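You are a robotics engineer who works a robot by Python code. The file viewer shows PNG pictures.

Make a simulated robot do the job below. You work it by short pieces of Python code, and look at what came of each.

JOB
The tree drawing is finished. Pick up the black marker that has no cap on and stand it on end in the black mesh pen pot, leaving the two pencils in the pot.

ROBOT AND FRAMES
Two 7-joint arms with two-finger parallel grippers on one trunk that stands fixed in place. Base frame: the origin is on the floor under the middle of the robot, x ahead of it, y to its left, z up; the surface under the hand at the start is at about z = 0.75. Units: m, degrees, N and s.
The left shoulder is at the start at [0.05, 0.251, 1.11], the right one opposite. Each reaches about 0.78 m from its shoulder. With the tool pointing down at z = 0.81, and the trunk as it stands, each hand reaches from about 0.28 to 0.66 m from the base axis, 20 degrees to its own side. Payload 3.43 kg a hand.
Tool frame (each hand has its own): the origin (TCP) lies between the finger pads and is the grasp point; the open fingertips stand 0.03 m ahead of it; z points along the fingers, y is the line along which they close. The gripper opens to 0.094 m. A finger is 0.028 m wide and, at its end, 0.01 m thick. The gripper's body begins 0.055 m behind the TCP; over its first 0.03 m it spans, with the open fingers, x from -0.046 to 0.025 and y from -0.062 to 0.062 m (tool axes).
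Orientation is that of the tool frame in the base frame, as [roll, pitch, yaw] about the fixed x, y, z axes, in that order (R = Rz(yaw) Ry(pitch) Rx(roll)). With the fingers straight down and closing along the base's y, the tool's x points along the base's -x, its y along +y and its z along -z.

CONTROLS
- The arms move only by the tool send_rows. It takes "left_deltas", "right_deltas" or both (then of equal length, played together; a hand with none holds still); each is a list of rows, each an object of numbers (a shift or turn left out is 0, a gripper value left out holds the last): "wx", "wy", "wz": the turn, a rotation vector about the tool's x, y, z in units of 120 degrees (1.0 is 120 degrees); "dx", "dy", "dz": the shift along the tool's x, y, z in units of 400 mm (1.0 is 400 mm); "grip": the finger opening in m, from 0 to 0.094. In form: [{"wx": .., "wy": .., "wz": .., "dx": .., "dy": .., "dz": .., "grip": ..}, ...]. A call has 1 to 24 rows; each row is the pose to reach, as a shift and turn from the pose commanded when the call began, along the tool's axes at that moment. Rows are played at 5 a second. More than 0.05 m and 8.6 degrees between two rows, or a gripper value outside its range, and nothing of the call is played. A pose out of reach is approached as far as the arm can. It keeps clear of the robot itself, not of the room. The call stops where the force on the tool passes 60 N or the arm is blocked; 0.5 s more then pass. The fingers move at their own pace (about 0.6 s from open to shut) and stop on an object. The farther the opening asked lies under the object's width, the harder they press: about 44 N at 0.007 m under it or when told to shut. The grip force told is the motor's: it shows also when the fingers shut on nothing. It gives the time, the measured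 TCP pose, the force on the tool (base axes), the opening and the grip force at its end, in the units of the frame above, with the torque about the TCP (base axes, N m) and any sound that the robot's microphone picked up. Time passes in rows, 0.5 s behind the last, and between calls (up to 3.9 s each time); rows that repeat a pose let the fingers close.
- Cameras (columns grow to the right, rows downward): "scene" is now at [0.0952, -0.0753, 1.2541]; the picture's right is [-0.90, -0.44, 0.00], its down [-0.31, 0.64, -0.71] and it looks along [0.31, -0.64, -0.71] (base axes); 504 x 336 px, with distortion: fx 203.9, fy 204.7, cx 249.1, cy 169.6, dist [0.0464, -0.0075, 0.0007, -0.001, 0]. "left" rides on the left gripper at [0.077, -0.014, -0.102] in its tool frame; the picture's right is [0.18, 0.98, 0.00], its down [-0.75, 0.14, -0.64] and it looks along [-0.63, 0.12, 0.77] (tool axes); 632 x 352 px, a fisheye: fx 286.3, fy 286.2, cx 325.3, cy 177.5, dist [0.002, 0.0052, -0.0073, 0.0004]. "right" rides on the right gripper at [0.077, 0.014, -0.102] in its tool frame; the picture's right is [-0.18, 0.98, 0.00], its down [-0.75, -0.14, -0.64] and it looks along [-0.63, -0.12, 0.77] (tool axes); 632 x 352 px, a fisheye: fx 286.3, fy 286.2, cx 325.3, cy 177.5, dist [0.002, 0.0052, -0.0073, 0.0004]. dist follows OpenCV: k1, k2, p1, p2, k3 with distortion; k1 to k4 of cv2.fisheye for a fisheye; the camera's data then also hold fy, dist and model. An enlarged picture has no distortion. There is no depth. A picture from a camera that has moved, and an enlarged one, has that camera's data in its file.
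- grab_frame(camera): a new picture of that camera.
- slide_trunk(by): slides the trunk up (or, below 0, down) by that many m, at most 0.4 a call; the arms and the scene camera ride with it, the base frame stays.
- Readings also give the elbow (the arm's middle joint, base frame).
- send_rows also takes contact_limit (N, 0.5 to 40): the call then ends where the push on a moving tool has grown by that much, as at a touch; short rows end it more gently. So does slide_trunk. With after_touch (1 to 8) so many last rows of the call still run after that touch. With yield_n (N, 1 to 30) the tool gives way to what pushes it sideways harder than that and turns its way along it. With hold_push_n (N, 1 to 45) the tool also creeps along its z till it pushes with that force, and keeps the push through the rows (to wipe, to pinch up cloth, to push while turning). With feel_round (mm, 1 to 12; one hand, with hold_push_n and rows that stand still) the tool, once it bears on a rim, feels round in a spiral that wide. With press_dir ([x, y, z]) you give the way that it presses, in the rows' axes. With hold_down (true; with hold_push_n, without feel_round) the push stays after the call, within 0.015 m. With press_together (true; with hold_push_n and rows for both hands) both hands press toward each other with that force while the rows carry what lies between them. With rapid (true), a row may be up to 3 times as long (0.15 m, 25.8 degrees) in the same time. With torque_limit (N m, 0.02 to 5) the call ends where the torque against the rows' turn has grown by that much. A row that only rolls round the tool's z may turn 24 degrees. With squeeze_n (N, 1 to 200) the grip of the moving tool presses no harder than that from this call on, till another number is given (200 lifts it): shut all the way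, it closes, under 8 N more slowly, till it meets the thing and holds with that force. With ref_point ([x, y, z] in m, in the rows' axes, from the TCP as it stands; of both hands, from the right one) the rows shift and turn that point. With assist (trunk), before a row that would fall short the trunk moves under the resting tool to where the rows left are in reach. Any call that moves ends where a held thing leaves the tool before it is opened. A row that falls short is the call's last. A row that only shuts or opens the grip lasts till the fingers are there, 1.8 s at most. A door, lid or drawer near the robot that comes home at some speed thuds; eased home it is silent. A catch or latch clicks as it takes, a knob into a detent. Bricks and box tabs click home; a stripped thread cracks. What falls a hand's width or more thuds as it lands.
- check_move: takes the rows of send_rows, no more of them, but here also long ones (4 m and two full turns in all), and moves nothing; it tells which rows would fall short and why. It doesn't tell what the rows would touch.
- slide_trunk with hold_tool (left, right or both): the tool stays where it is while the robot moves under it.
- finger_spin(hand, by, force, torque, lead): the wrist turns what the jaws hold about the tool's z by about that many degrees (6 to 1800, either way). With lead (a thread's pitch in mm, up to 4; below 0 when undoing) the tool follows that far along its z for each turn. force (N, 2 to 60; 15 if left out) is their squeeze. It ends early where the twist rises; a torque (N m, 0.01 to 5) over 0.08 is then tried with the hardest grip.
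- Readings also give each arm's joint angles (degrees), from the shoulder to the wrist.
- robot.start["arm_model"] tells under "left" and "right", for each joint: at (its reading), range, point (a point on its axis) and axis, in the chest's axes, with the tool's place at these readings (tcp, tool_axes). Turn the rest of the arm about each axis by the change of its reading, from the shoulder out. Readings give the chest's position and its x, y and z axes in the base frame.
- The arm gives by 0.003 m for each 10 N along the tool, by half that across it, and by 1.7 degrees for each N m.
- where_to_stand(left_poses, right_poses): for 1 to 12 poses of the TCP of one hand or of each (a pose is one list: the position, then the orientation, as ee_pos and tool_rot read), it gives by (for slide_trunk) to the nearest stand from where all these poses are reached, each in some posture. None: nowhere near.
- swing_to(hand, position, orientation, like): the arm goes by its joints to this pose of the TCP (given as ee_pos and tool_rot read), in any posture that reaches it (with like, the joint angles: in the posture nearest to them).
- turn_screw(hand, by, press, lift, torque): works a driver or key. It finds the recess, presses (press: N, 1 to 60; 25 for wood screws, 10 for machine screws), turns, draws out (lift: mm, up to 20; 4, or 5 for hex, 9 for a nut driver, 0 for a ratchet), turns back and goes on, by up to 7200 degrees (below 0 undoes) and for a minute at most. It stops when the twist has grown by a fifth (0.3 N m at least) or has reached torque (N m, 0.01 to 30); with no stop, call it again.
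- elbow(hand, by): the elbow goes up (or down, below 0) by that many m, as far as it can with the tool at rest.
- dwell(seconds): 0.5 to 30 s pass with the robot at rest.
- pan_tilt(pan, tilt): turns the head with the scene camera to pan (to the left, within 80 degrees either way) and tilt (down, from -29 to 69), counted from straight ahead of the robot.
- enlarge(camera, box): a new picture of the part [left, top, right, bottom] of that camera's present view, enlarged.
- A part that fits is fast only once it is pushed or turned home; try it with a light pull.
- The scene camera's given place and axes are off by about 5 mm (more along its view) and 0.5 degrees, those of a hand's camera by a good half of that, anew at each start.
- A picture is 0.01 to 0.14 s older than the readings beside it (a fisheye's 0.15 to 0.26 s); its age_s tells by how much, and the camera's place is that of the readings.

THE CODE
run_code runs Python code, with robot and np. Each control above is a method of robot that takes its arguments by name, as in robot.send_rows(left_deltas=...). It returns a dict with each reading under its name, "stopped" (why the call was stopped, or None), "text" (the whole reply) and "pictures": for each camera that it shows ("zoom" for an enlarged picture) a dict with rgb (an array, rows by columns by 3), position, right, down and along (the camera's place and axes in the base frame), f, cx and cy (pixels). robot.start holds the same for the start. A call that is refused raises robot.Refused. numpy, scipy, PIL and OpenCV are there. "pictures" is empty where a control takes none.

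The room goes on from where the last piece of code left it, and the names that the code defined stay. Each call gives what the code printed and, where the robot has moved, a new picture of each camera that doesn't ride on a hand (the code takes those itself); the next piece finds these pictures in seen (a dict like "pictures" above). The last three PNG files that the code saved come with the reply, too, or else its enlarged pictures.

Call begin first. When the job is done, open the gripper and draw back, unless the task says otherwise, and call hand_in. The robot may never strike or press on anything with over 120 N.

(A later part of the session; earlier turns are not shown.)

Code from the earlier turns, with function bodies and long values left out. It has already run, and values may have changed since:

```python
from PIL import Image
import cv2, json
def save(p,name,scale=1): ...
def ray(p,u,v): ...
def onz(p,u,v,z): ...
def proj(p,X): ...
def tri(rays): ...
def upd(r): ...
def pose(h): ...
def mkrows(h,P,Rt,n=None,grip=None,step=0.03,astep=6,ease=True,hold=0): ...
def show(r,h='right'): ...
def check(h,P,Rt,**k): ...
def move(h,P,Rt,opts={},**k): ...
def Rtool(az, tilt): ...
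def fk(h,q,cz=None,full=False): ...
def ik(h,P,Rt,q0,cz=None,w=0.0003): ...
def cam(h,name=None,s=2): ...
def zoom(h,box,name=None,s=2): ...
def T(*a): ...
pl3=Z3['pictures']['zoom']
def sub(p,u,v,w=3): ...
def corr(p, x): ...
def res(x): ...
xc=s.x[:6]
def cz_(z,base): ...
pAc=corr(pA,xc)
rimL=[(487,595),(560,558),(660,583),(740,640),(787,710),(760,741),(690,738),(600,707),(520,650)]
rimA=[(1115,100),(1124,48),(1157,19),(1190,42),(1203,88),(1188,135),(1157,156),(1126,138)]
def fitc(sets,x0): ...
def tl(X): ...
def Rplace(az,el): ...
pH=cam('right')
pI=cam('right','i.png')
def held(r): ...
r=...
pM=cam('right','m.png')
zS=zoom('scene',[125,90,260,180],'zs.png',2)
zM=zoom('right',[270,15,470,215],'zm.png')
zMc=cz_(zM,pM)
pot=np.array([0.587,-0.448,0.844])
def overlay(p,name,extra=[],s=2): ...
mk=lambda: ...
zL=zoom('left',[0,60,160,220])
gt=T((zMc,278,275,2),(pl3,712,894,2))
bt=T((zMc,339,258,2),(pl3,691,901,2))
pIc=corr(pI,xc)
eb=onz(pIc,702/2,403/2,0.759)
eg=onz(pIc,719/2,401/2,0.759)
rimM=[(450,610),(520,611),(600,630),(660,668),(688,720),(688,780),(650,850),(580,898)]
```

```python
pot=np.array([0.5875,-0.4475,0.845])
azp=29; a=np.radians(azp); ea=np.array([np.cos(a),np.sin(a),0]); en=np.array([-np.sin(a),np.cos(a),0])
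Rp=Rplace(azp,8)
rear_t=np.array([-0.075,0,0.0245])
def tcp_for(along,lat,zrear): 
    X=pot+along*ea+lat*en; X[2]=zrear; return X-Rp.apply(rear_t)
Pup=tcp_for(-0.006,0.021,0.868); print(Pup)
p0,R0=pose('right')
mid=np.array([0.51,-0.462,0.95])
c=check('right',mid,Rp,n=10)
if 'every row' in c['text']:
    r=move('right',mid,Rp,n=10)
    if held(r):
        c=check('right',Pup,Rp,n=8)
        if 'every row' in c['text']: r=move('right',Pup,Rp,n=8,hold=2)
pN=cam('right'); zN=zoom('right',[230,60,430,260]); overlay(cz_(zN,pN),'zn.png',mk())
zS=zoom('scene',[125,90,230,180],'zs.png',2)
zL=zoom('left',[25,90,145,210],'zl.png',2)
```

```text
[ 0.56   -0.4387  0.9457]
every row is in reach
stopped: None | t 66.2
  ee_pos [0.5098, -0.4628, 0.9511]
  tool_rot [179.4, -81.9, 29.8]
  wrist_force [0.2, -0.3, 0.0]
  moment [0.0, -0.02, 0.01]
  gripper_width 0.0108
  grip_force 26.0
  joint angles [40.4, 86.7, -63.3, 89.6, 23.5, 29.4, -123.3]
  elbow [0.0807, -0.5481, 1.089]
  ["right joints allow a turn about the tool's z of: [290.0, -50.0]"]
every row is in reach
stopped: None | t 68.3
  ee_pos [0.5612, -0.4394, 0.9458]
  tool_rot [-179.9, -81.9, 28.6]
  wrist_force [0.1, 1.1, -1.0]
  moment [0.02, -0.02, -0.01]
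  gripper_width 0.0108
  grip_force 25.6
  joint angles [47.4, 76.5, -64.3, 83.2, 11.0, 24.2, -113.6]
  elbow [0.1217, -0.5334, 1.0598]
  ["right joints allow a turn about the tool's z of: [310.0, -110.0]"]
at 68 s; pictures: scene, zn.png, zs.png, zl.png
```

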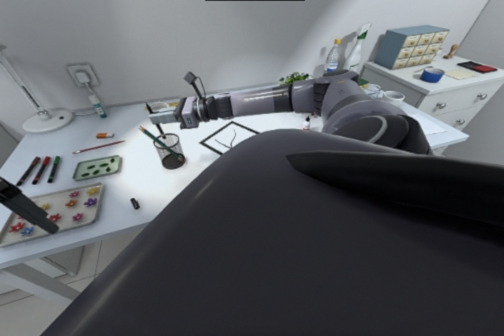

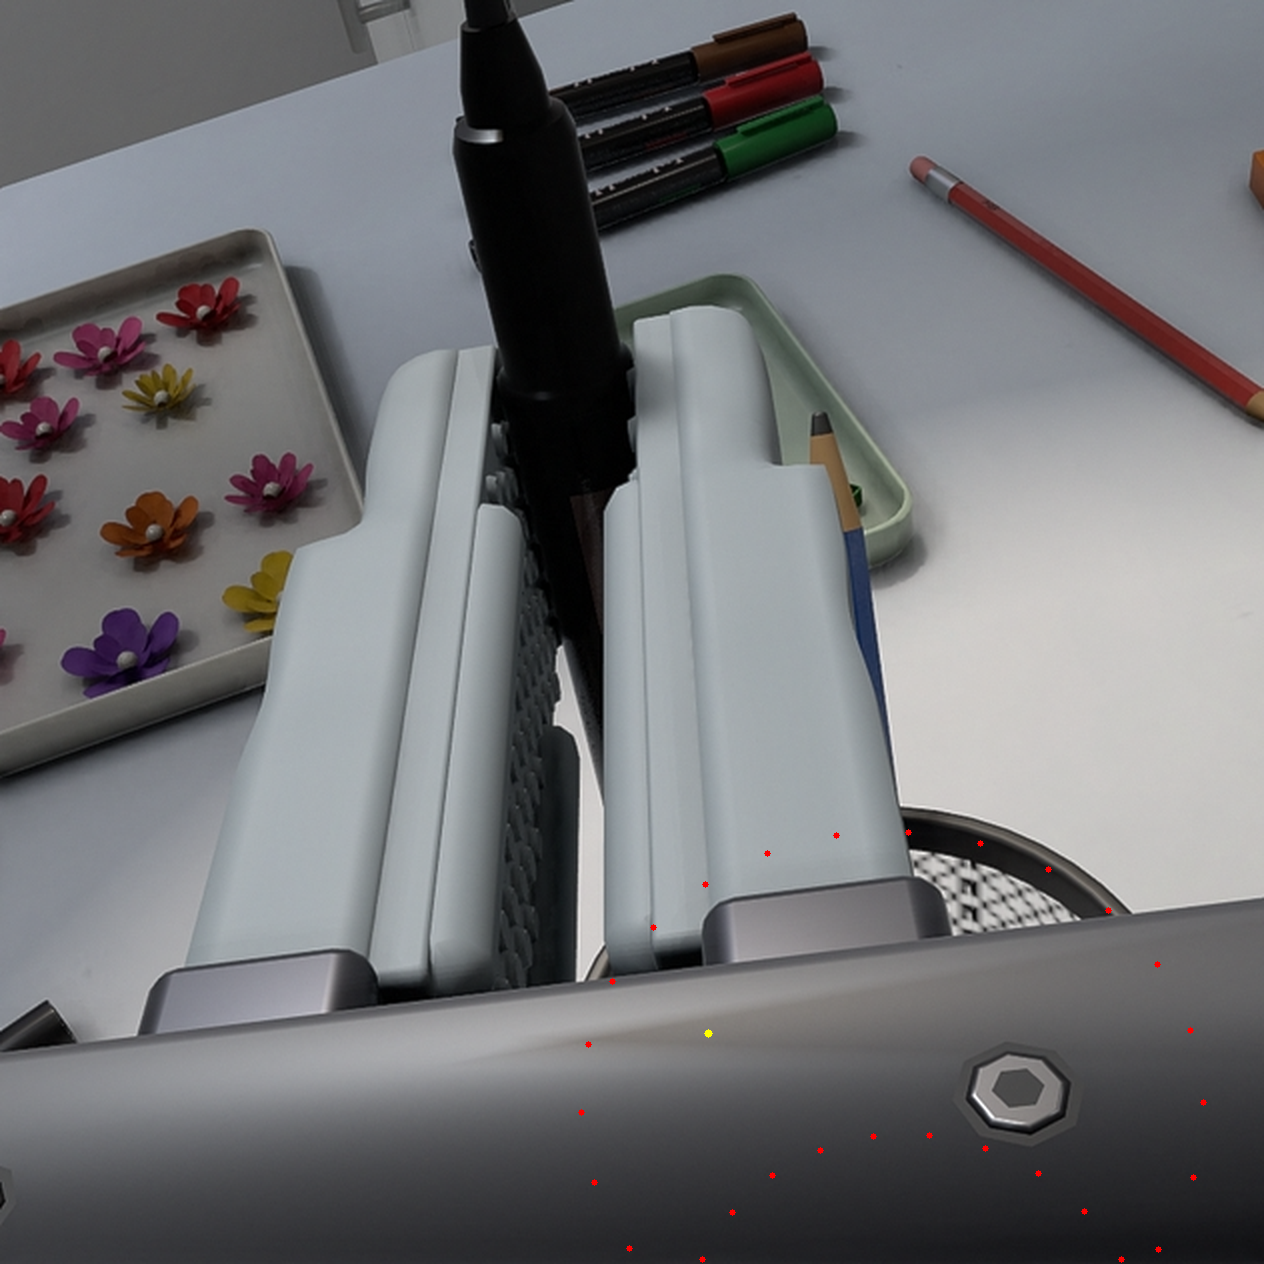

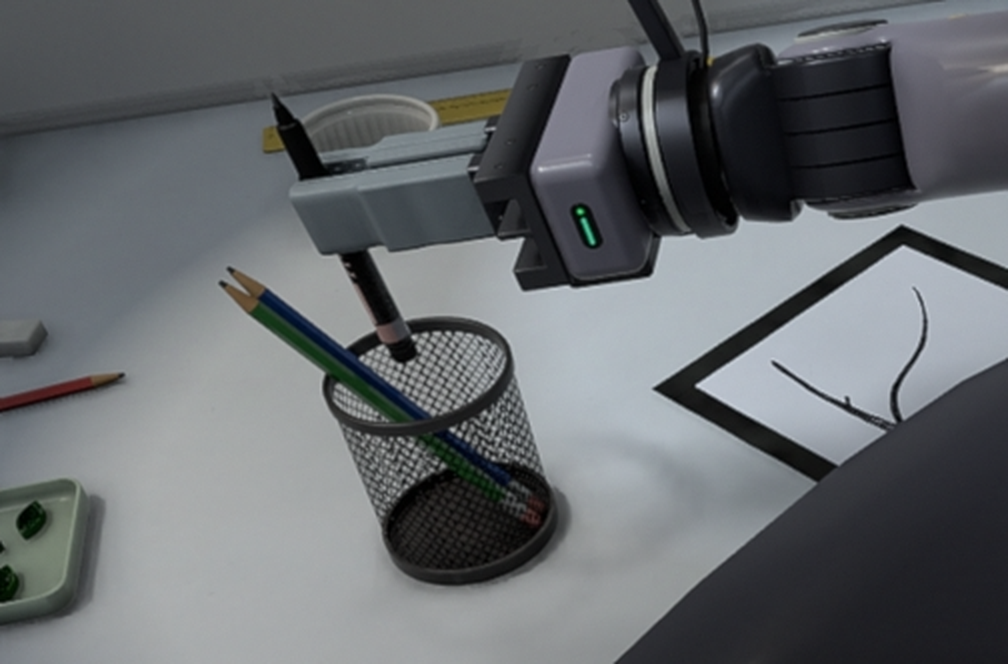

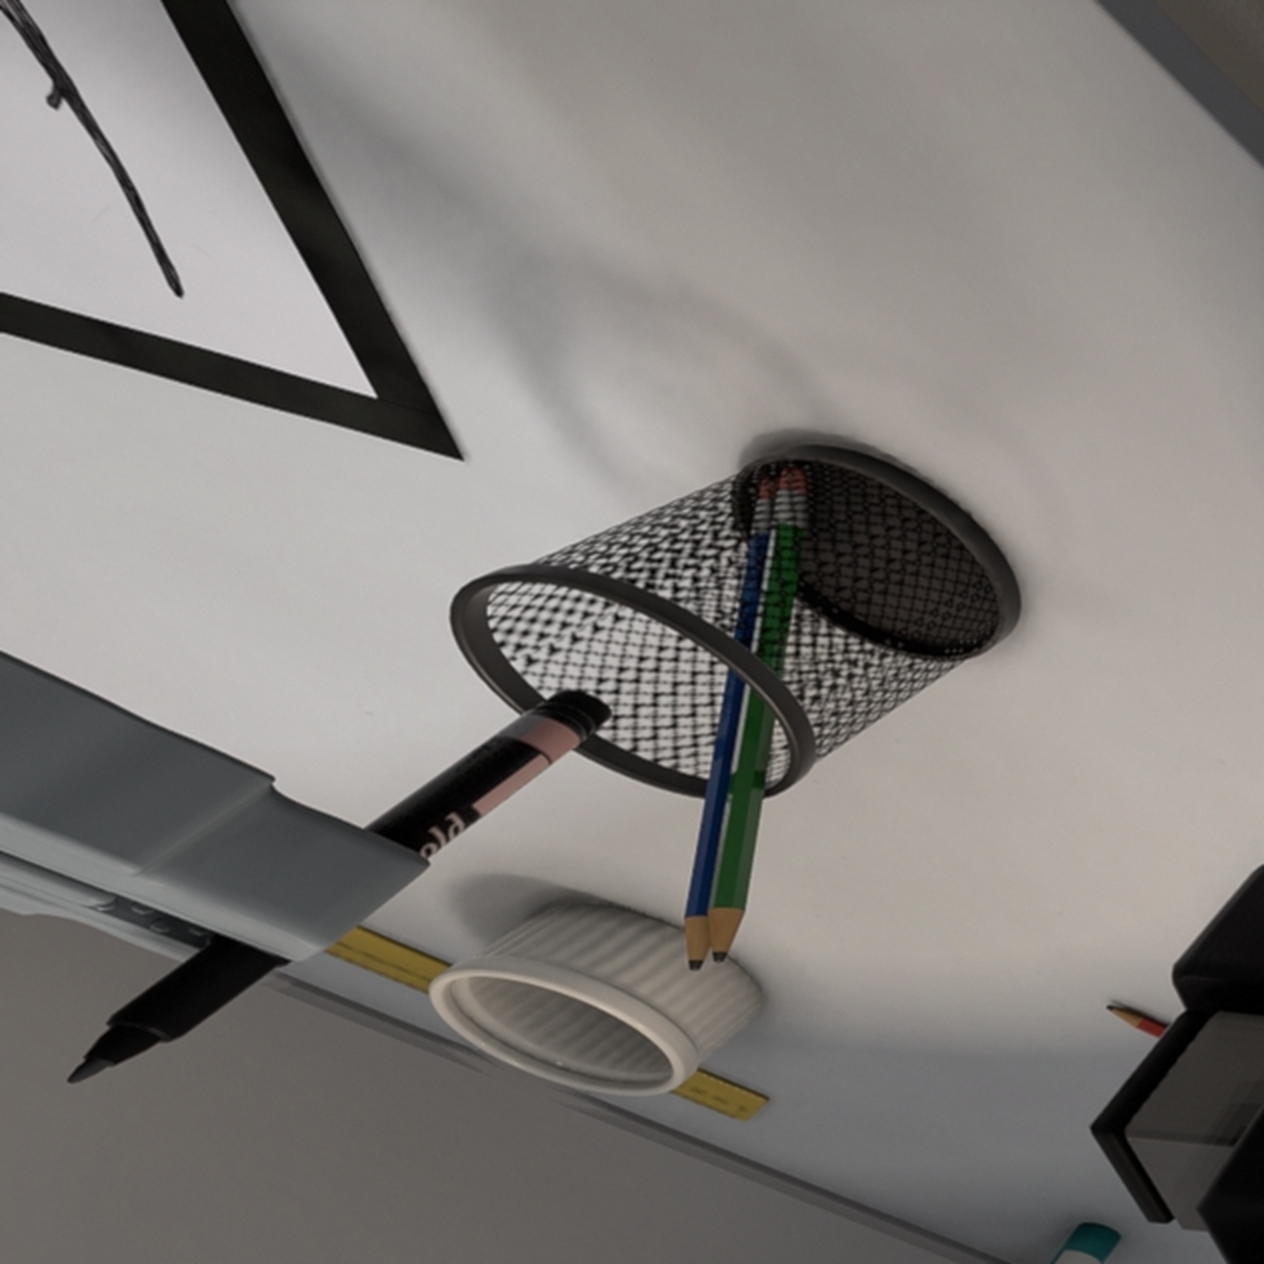

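```python
zNc=cz_(zN,pN)
print('rear pred',mk()[1],'nib pred',mk()[0])
print('rear',T((zS,404,354,2),(zL,594,702,2)),'nib',T((zS,273,93,2),(zL,69,1081,2)))
print('blue',T((zS,230,268,2),(zL,696,968,2)),T((zNc,821,413,2),(zMc,339,258,2),(zL,696,968,2)))
for z in (0.845,0.848,0.851):
    print(z,[round(float(np.linalg.norm(onz(zNc,u_/2,v_/2,z)[:2]-pot[:2])),4) for u_,v_ in [(905,808),(990,820),(1070,860),(1130,912),(588,980)]])
P1=tcp_for(-0.006,0.022,0.828)
r=move('right',P1,Rp,n=10,ease=False,opts=dict(contact_limit=2.0))
pO=cam('right'); zO=zoom('right',[230,60,430,260]); overlay(cz_(zO,pO),'zn.png',mk())
zS=zoom('scene',[130,105,205,180],'zs.png',2)
zL=zoom('left',[30,95,130,195],'zl.png',2)
```

```text
rear pred [ 0.5732 -0.4328  0.8681] nib pred [ 0.5882 -0.4246  0.9879]
rear (array([ 0.5837, -0.4453,  0.8555]), array([0.0015, 0.0015])) nib (array([ 0.5931, -0.4354,  0.9821]), array([0.0029, 0.0029]))
blue (array([ 0.6614, -0.4331,  0.8864]), array([0.0031, 0.0031])) (array([ 0.6499, -0.4186,  0.8983]), array([0.0001, 0.0002, 0.0001]))
0.845 [0.0439, 0.044, 0.0426, 0.0415, 0.043]
0.848 [0.0415, 0.0418, 0.0407, 0.04, 0.0416]
0.851 [0.0392, 0.0395, 0.0389, 0.0385, 0.0403]
stopped: None | t 70.7
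  ee_pos [0.5587, -0.4372, 0.9061]
  tool_rot [-180.0, -81.9, 29.3]
  wrist_force [-0.3, 0.4, -0.2]
  moment [0.0, -0.01, 0.01]
  gripper_width 0.0108
  grip_force 26.3
  joint angles [40.9, 72.8, -61.4, 79.0, 14.8, 27.2, -120.9]
  elbow [0.1244, -0.5311, 1.0383]
  ["right joints allow a turn about the tool's z of: [320.0, -100.0]"]
at 71 s; pictures: scene, zn.png, zs.png, zl.png
```

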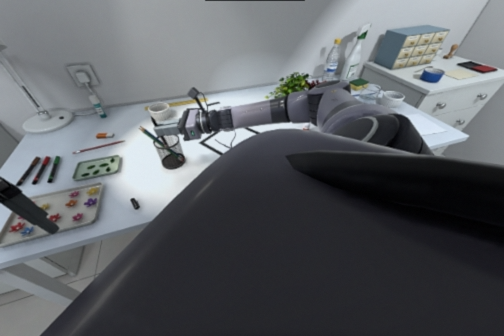

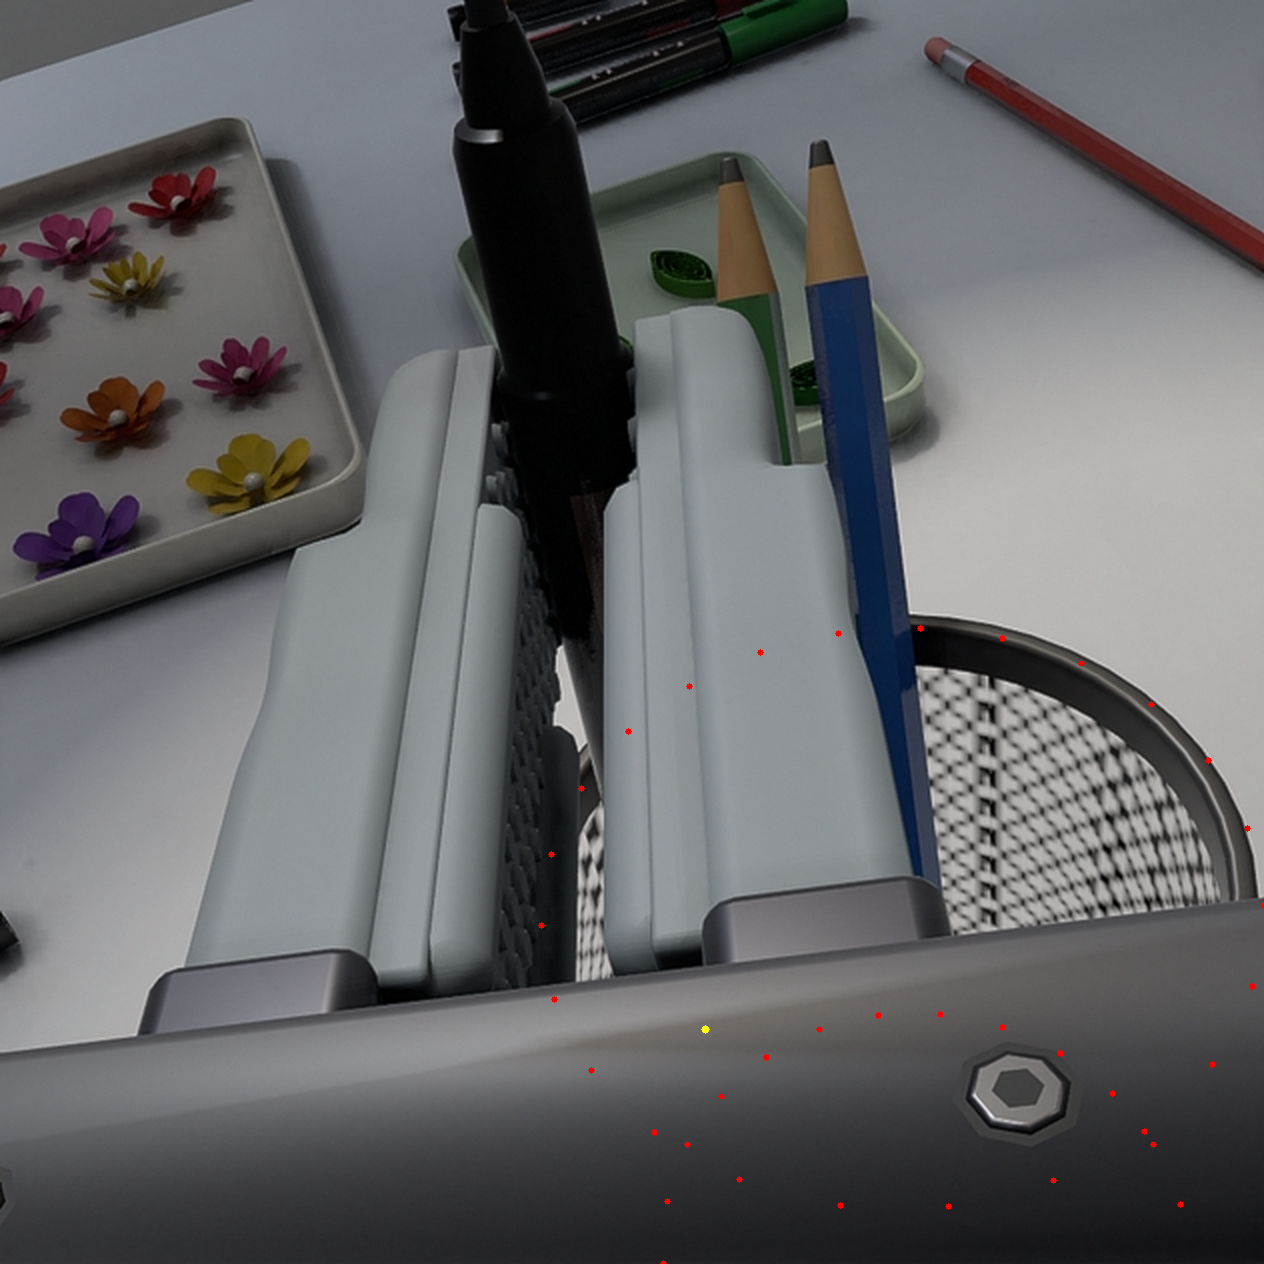

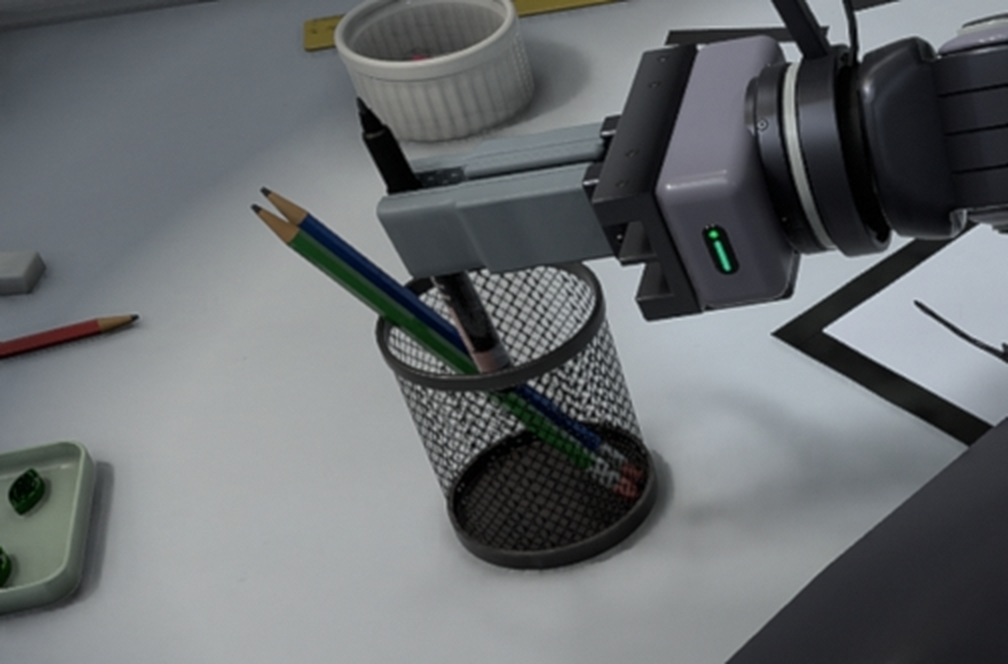

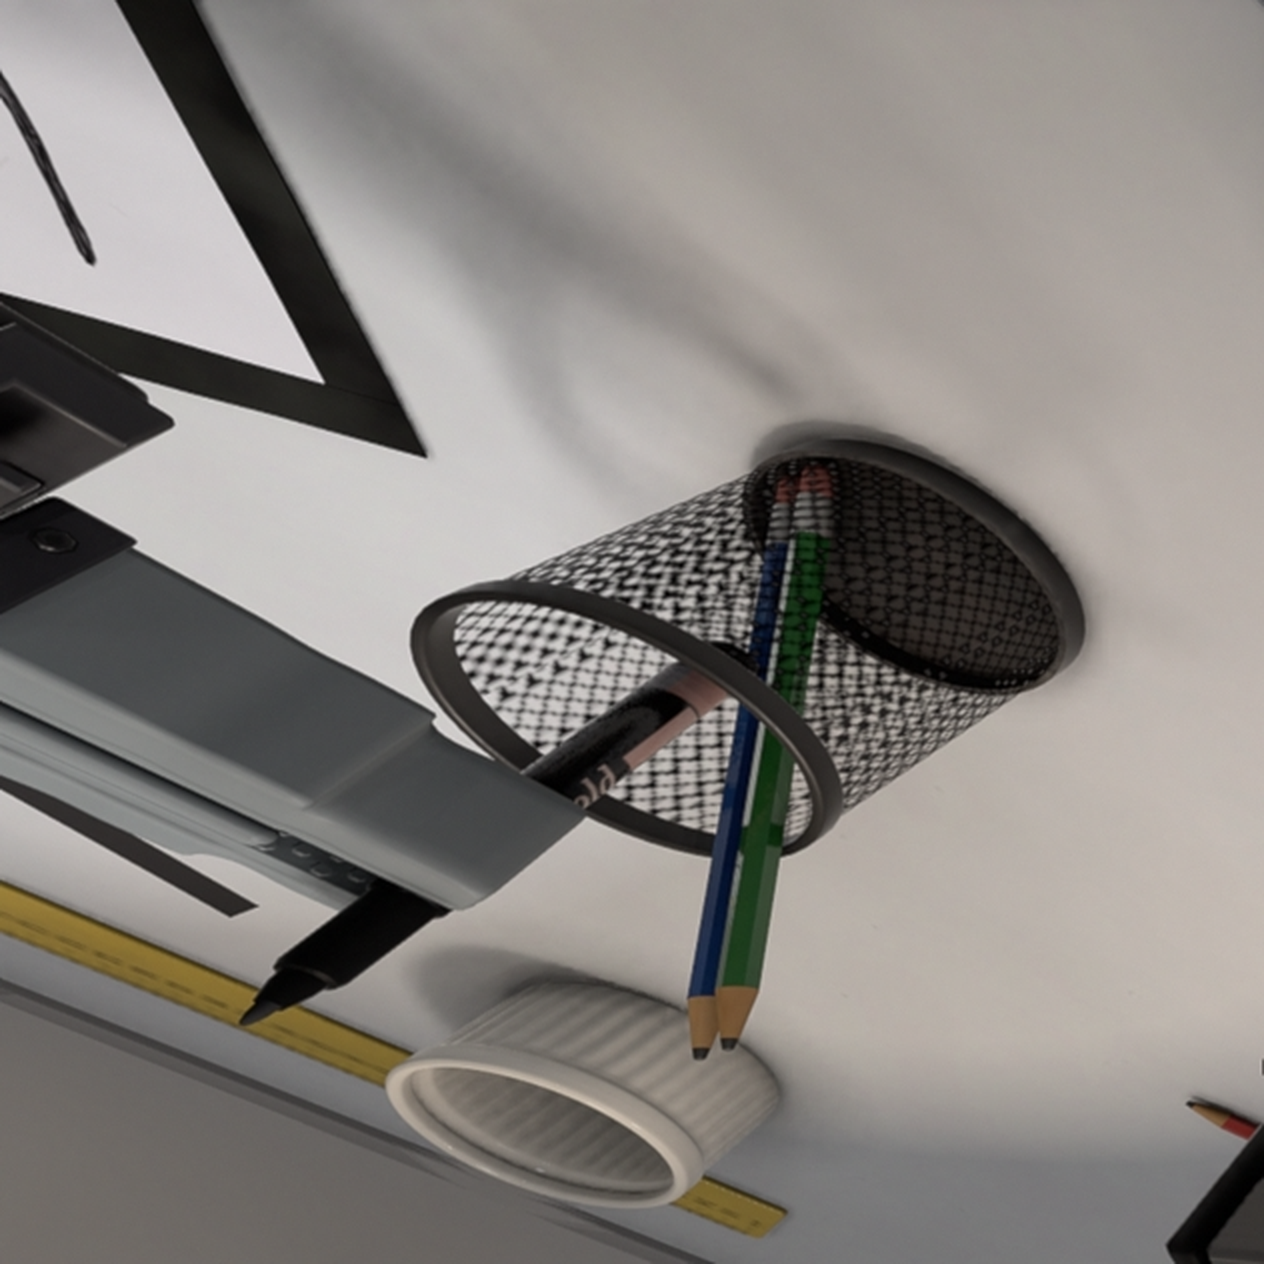

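```python
P2=tcp_for(-0.006,0.0215,0.791); print(P2)
r=move('right',P2,Rp,n=14,ease=False,opts=dict(contact_limit=2.0))
r=upd(robot.dwell(seconds=0.5)); print(r['right_mean force'],r['right_ee_pos'],mk())
zS=zoom('scene',[130,105,205,180],'zs.png',2)
zL=zoom('left',[30,95,130,195],'zl.png',2)
```

```text
[ 0.5597 -0.4383  0.8687]
stopped: None | t 73.9
  ee_pos [0.5598, -0.4379, 0.8683]
  tool_rot [179.9, -82.0, 29.0]
  wrist_force [-0.1, -0.3, 0.0]
  moment [0.02, -0.02, -0.05]
  gripper_width 0.0108
  grip_force 26.5
  joint angles [38.4, 68.8, -62.3, 73.7, 19.1, 30.0, -127.6]
  elbow [0.1344, -0.5226, 1.0196]
  ["right joints allow a turn about the tool's z of: [320.0, -90.0]"]
[-0.01, 0.4, -0.12] [0.5597, -0.4377, 0.868] [array([ 0.5865, -0.4229,  0.9101]), array([ 0.5718, -0.431 ,  0.7903])]
at 74 s; pictures: scene, zs.png, zl.png
```

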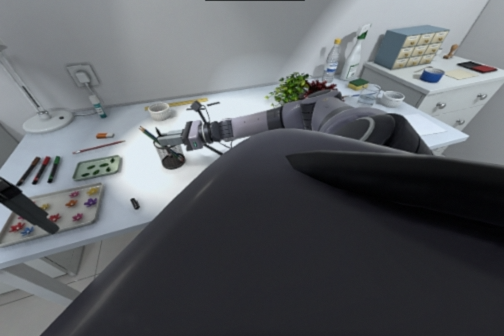

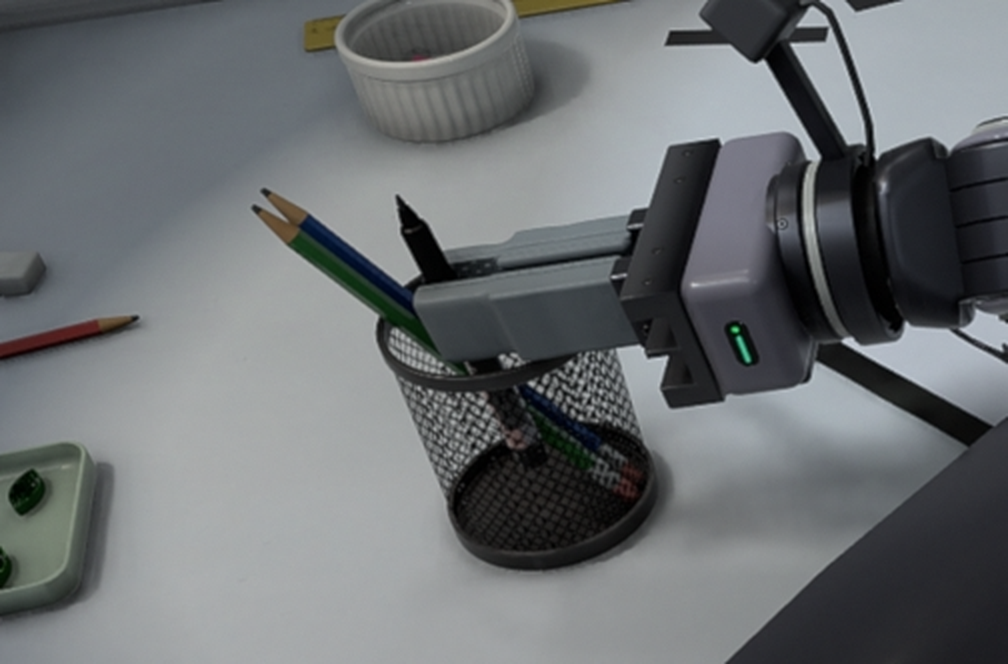

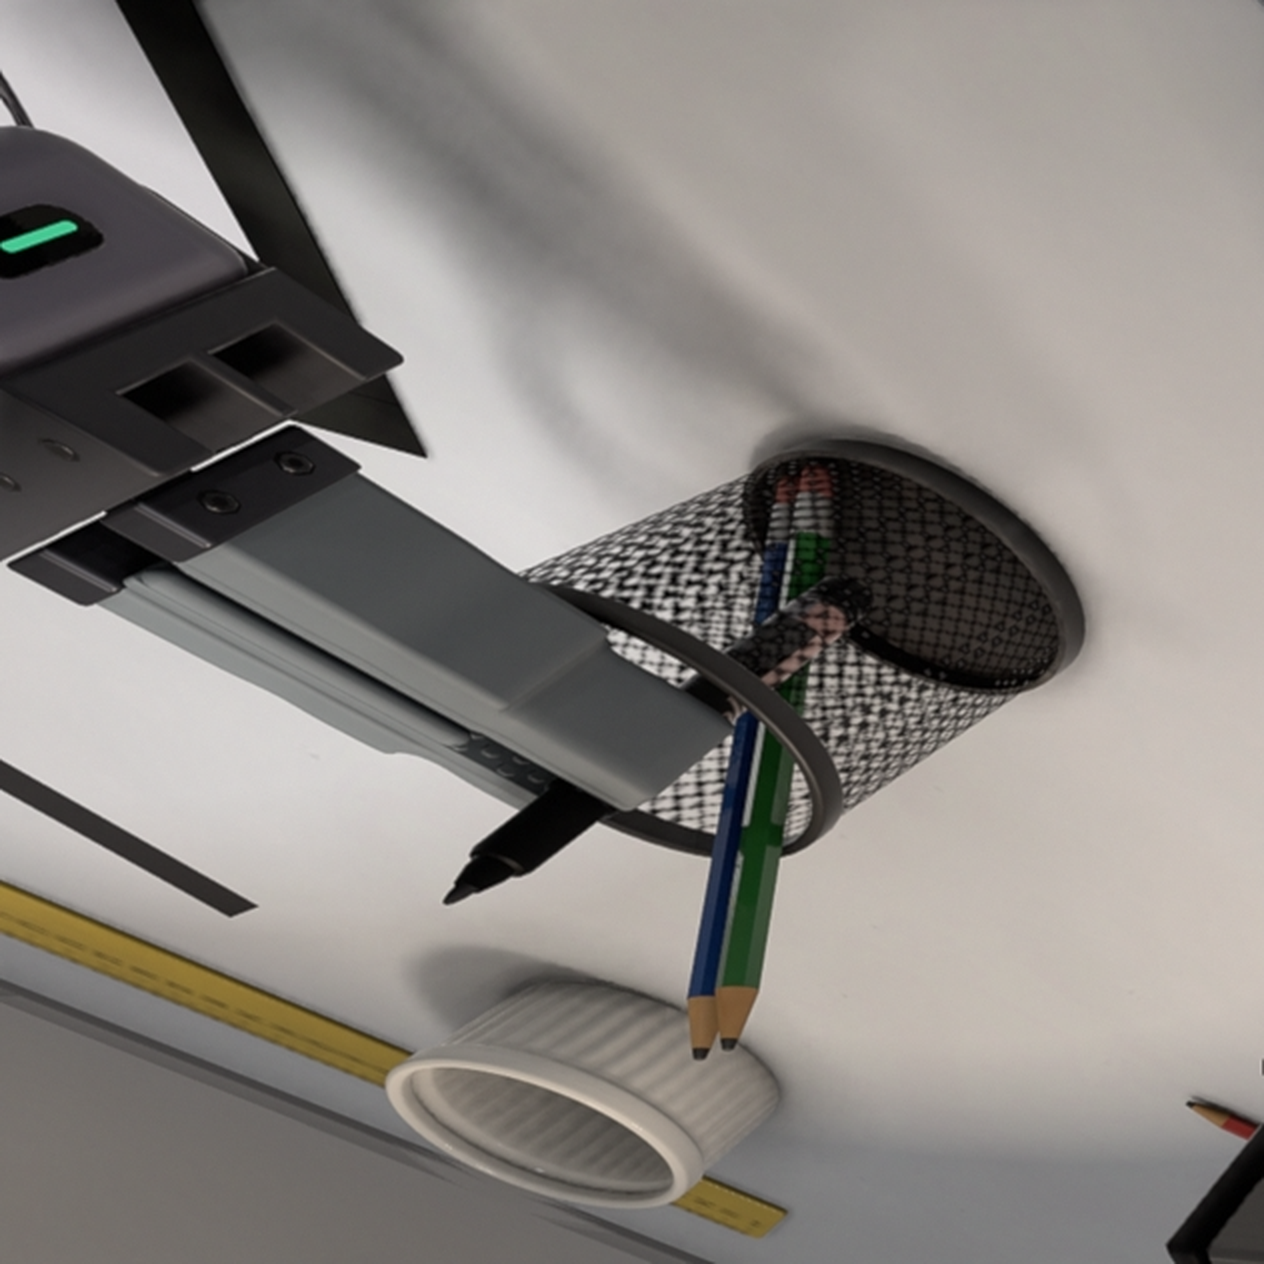

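```python
r=upd(robot.send_rows(right_deltas=[{'grip':0.015}]*6)); show(r)
r=upd(robot.dwell(seconds=1.0))
zS=zoom('scene',[130,105,205,180],'zs.png',2)
zL=zoom('left',[30,95,130,195],'zl.png',2)
zR=zoom('right',[230,40,430,240],'zr.png',2)
```

```text
stopped: None | t 76.4
  ee_pos [0.5598, -0.4378, 0.8682]
  tool_rot [-180.0, -82.0, 28.7]
  wrist_force [-0.1, 0.2, 0.0]
  moment [0.03, -0.01, -0.01]
  gripper_width 0.0149
  grip_force 0.1
  joint angles [38.3, 68.8, -62.2, 73.7, 19.1, 30.0, -127.6]
  elbow [0.1344, -0.5226, 1.0196]
  ["right joints allow a turn about the tool's z of: [320.0, -90.0]"]
at 77 s; pictures: scene, zs.png, zl.png, zr.png
```

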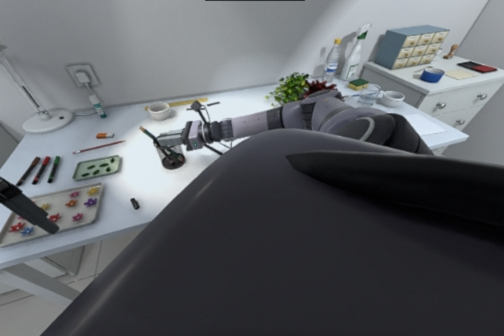

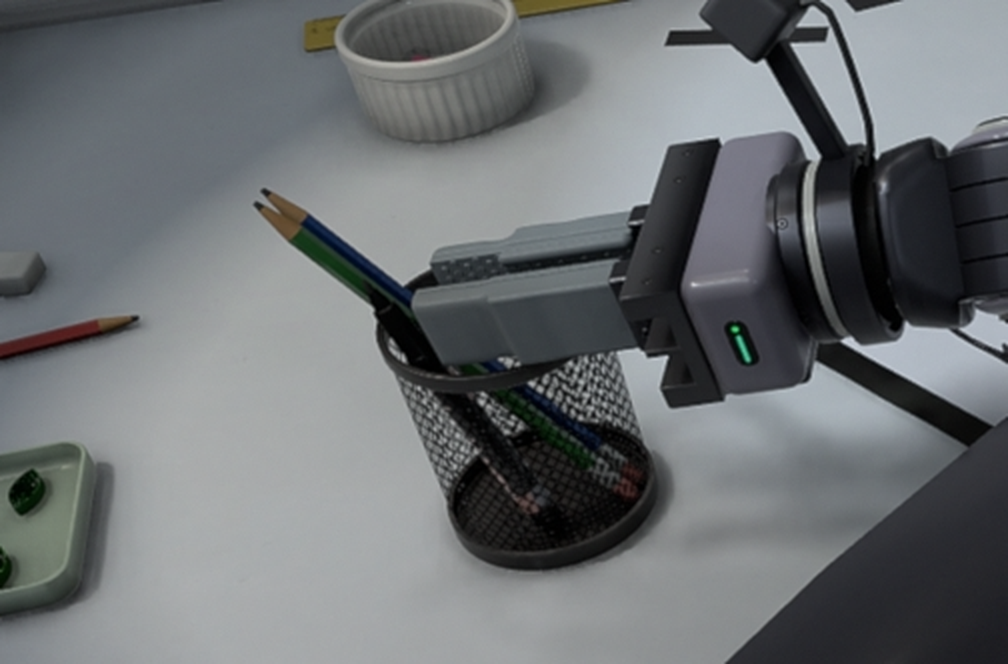

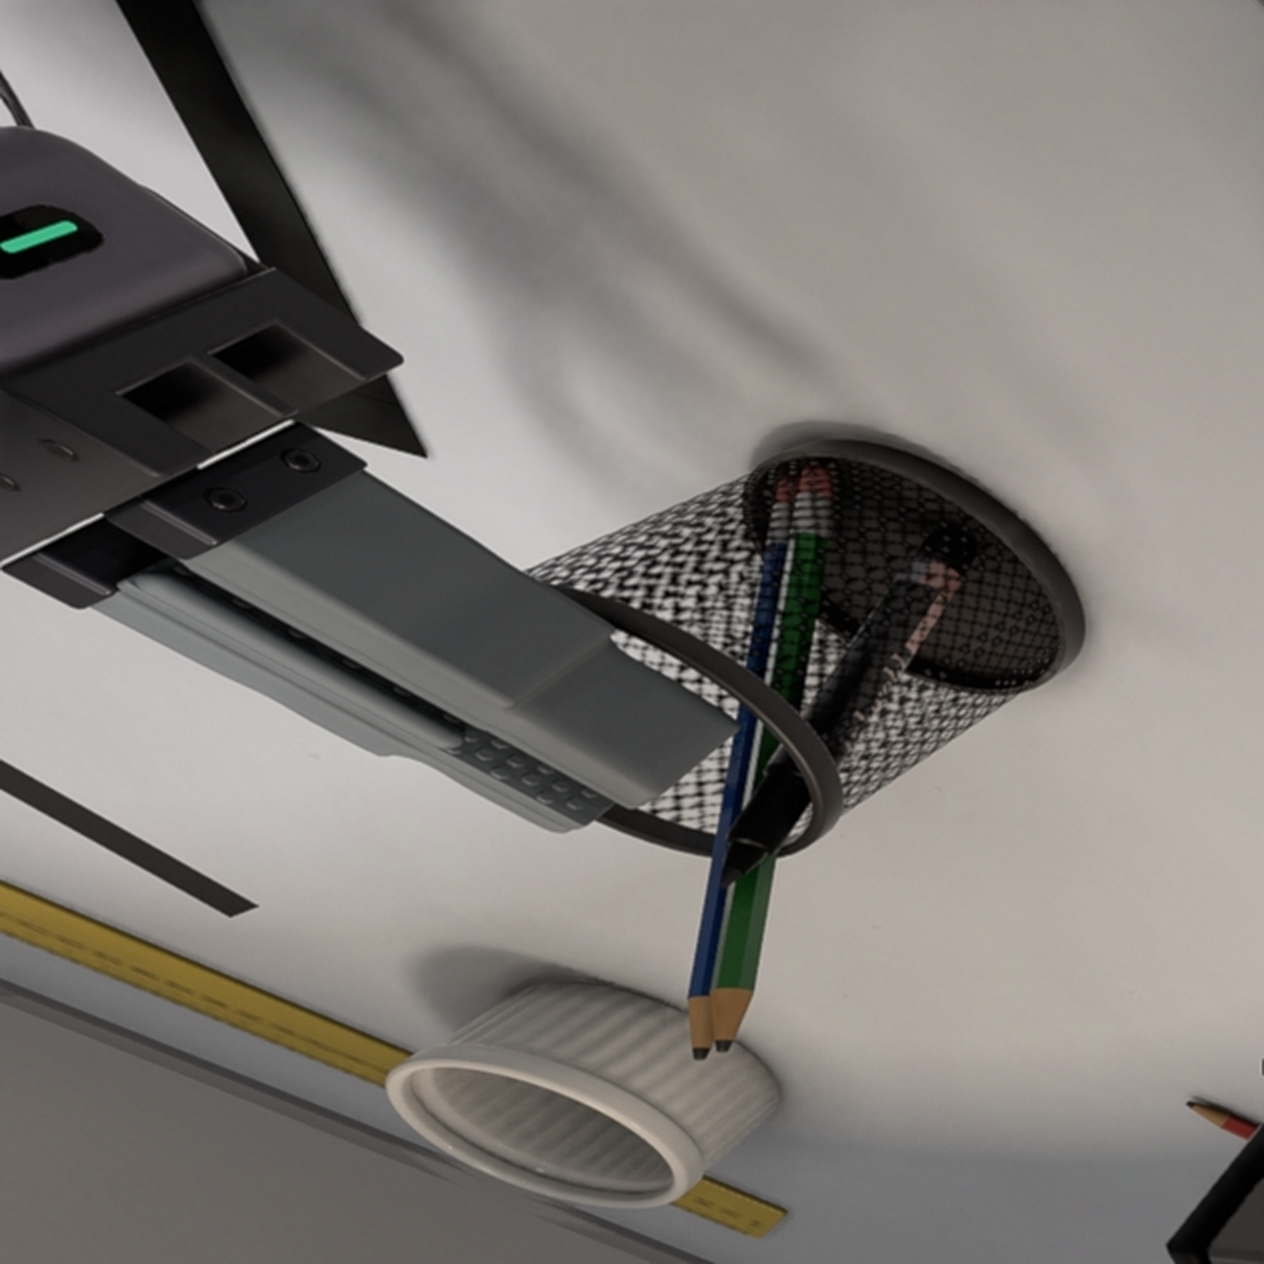

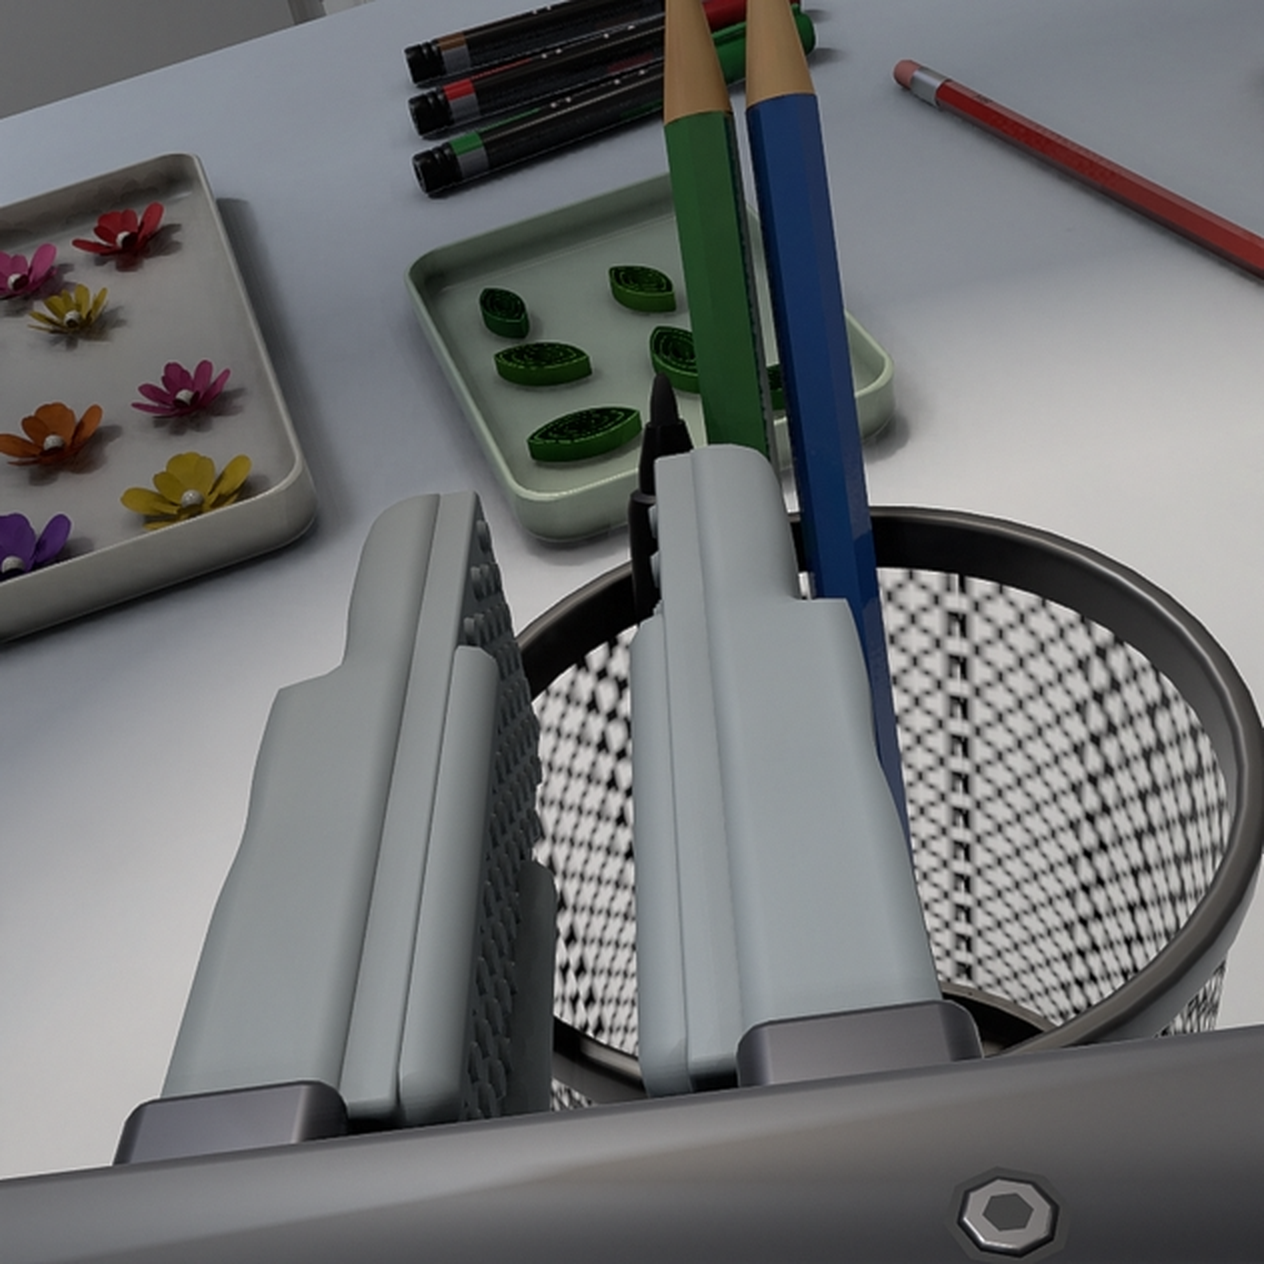

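```python
p0,R0=pose('right')
Pa=p0-0.025*ea+[0,0,0.025]
c=check('right',Pa,Rp,n=6)
r=move('right',Pa,Rp,n=6)
Pb=p0-0.09*ea+[0,0,0.09]
c=check('right',Pb,Rplace(azp,15),n=10)
if 'every row' in c['text']: r=move('right',Pb,Rplace(azp,15),n=10,grip=0.094,hold=2)
r=upd(robot.dwell(seconds=3.0))
zS=zoom('scene',[130,105,205,180],'zs.png',2)
zL=zoom('left',[30,95,130,195],'zl.png',2)
pQ=cam('right'); zR=zoom('right',[230,60,430,260],'zr.png',2)
```

```text
every row is in reach
stopped: None | t 79.1
  ee_pos [0.538, -0.4506, 0.8921]
  tool_rot [179.9, -82.3, 29.1]
  wrist_force [0.2, 0.9, -0.3]
  moment [-0.01, -0.01, -0.01]
  gripper_width 0.0149
  grip_force 0.2
  joint angles [35.8, 75.2, -60.3, 79.7, 21.5, 30.3, -127.5]
  elbow [0.1101, -0.5333, 1.0417]
  ["right joints allow a turn about the tool's z of: [310.0, -100.0]"]
every row is in reach
stopped: None | t 81.6
  ee_pos [0.4816, -0.4807, 0.9582]
  tool_rot [180.0, -74.9, 29.1]
  wrist_force [0.2, 0.4, 0.1]
  moment [0.0, 0.06, 0.01]
  gripper_width 0.0938
  grip_force 0.0
  joint angles [37.5, 94.0, -60.5, 93.3, 12.8, 28.8, -110.6]
  elbow [0.056, -0.5467, 1.1223]
  ["right joints allow a turn about the tool's z of: [320.0, -60.0]"]
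at 85 s; pictures: scene, zs.png, zl.png, zr.png
```

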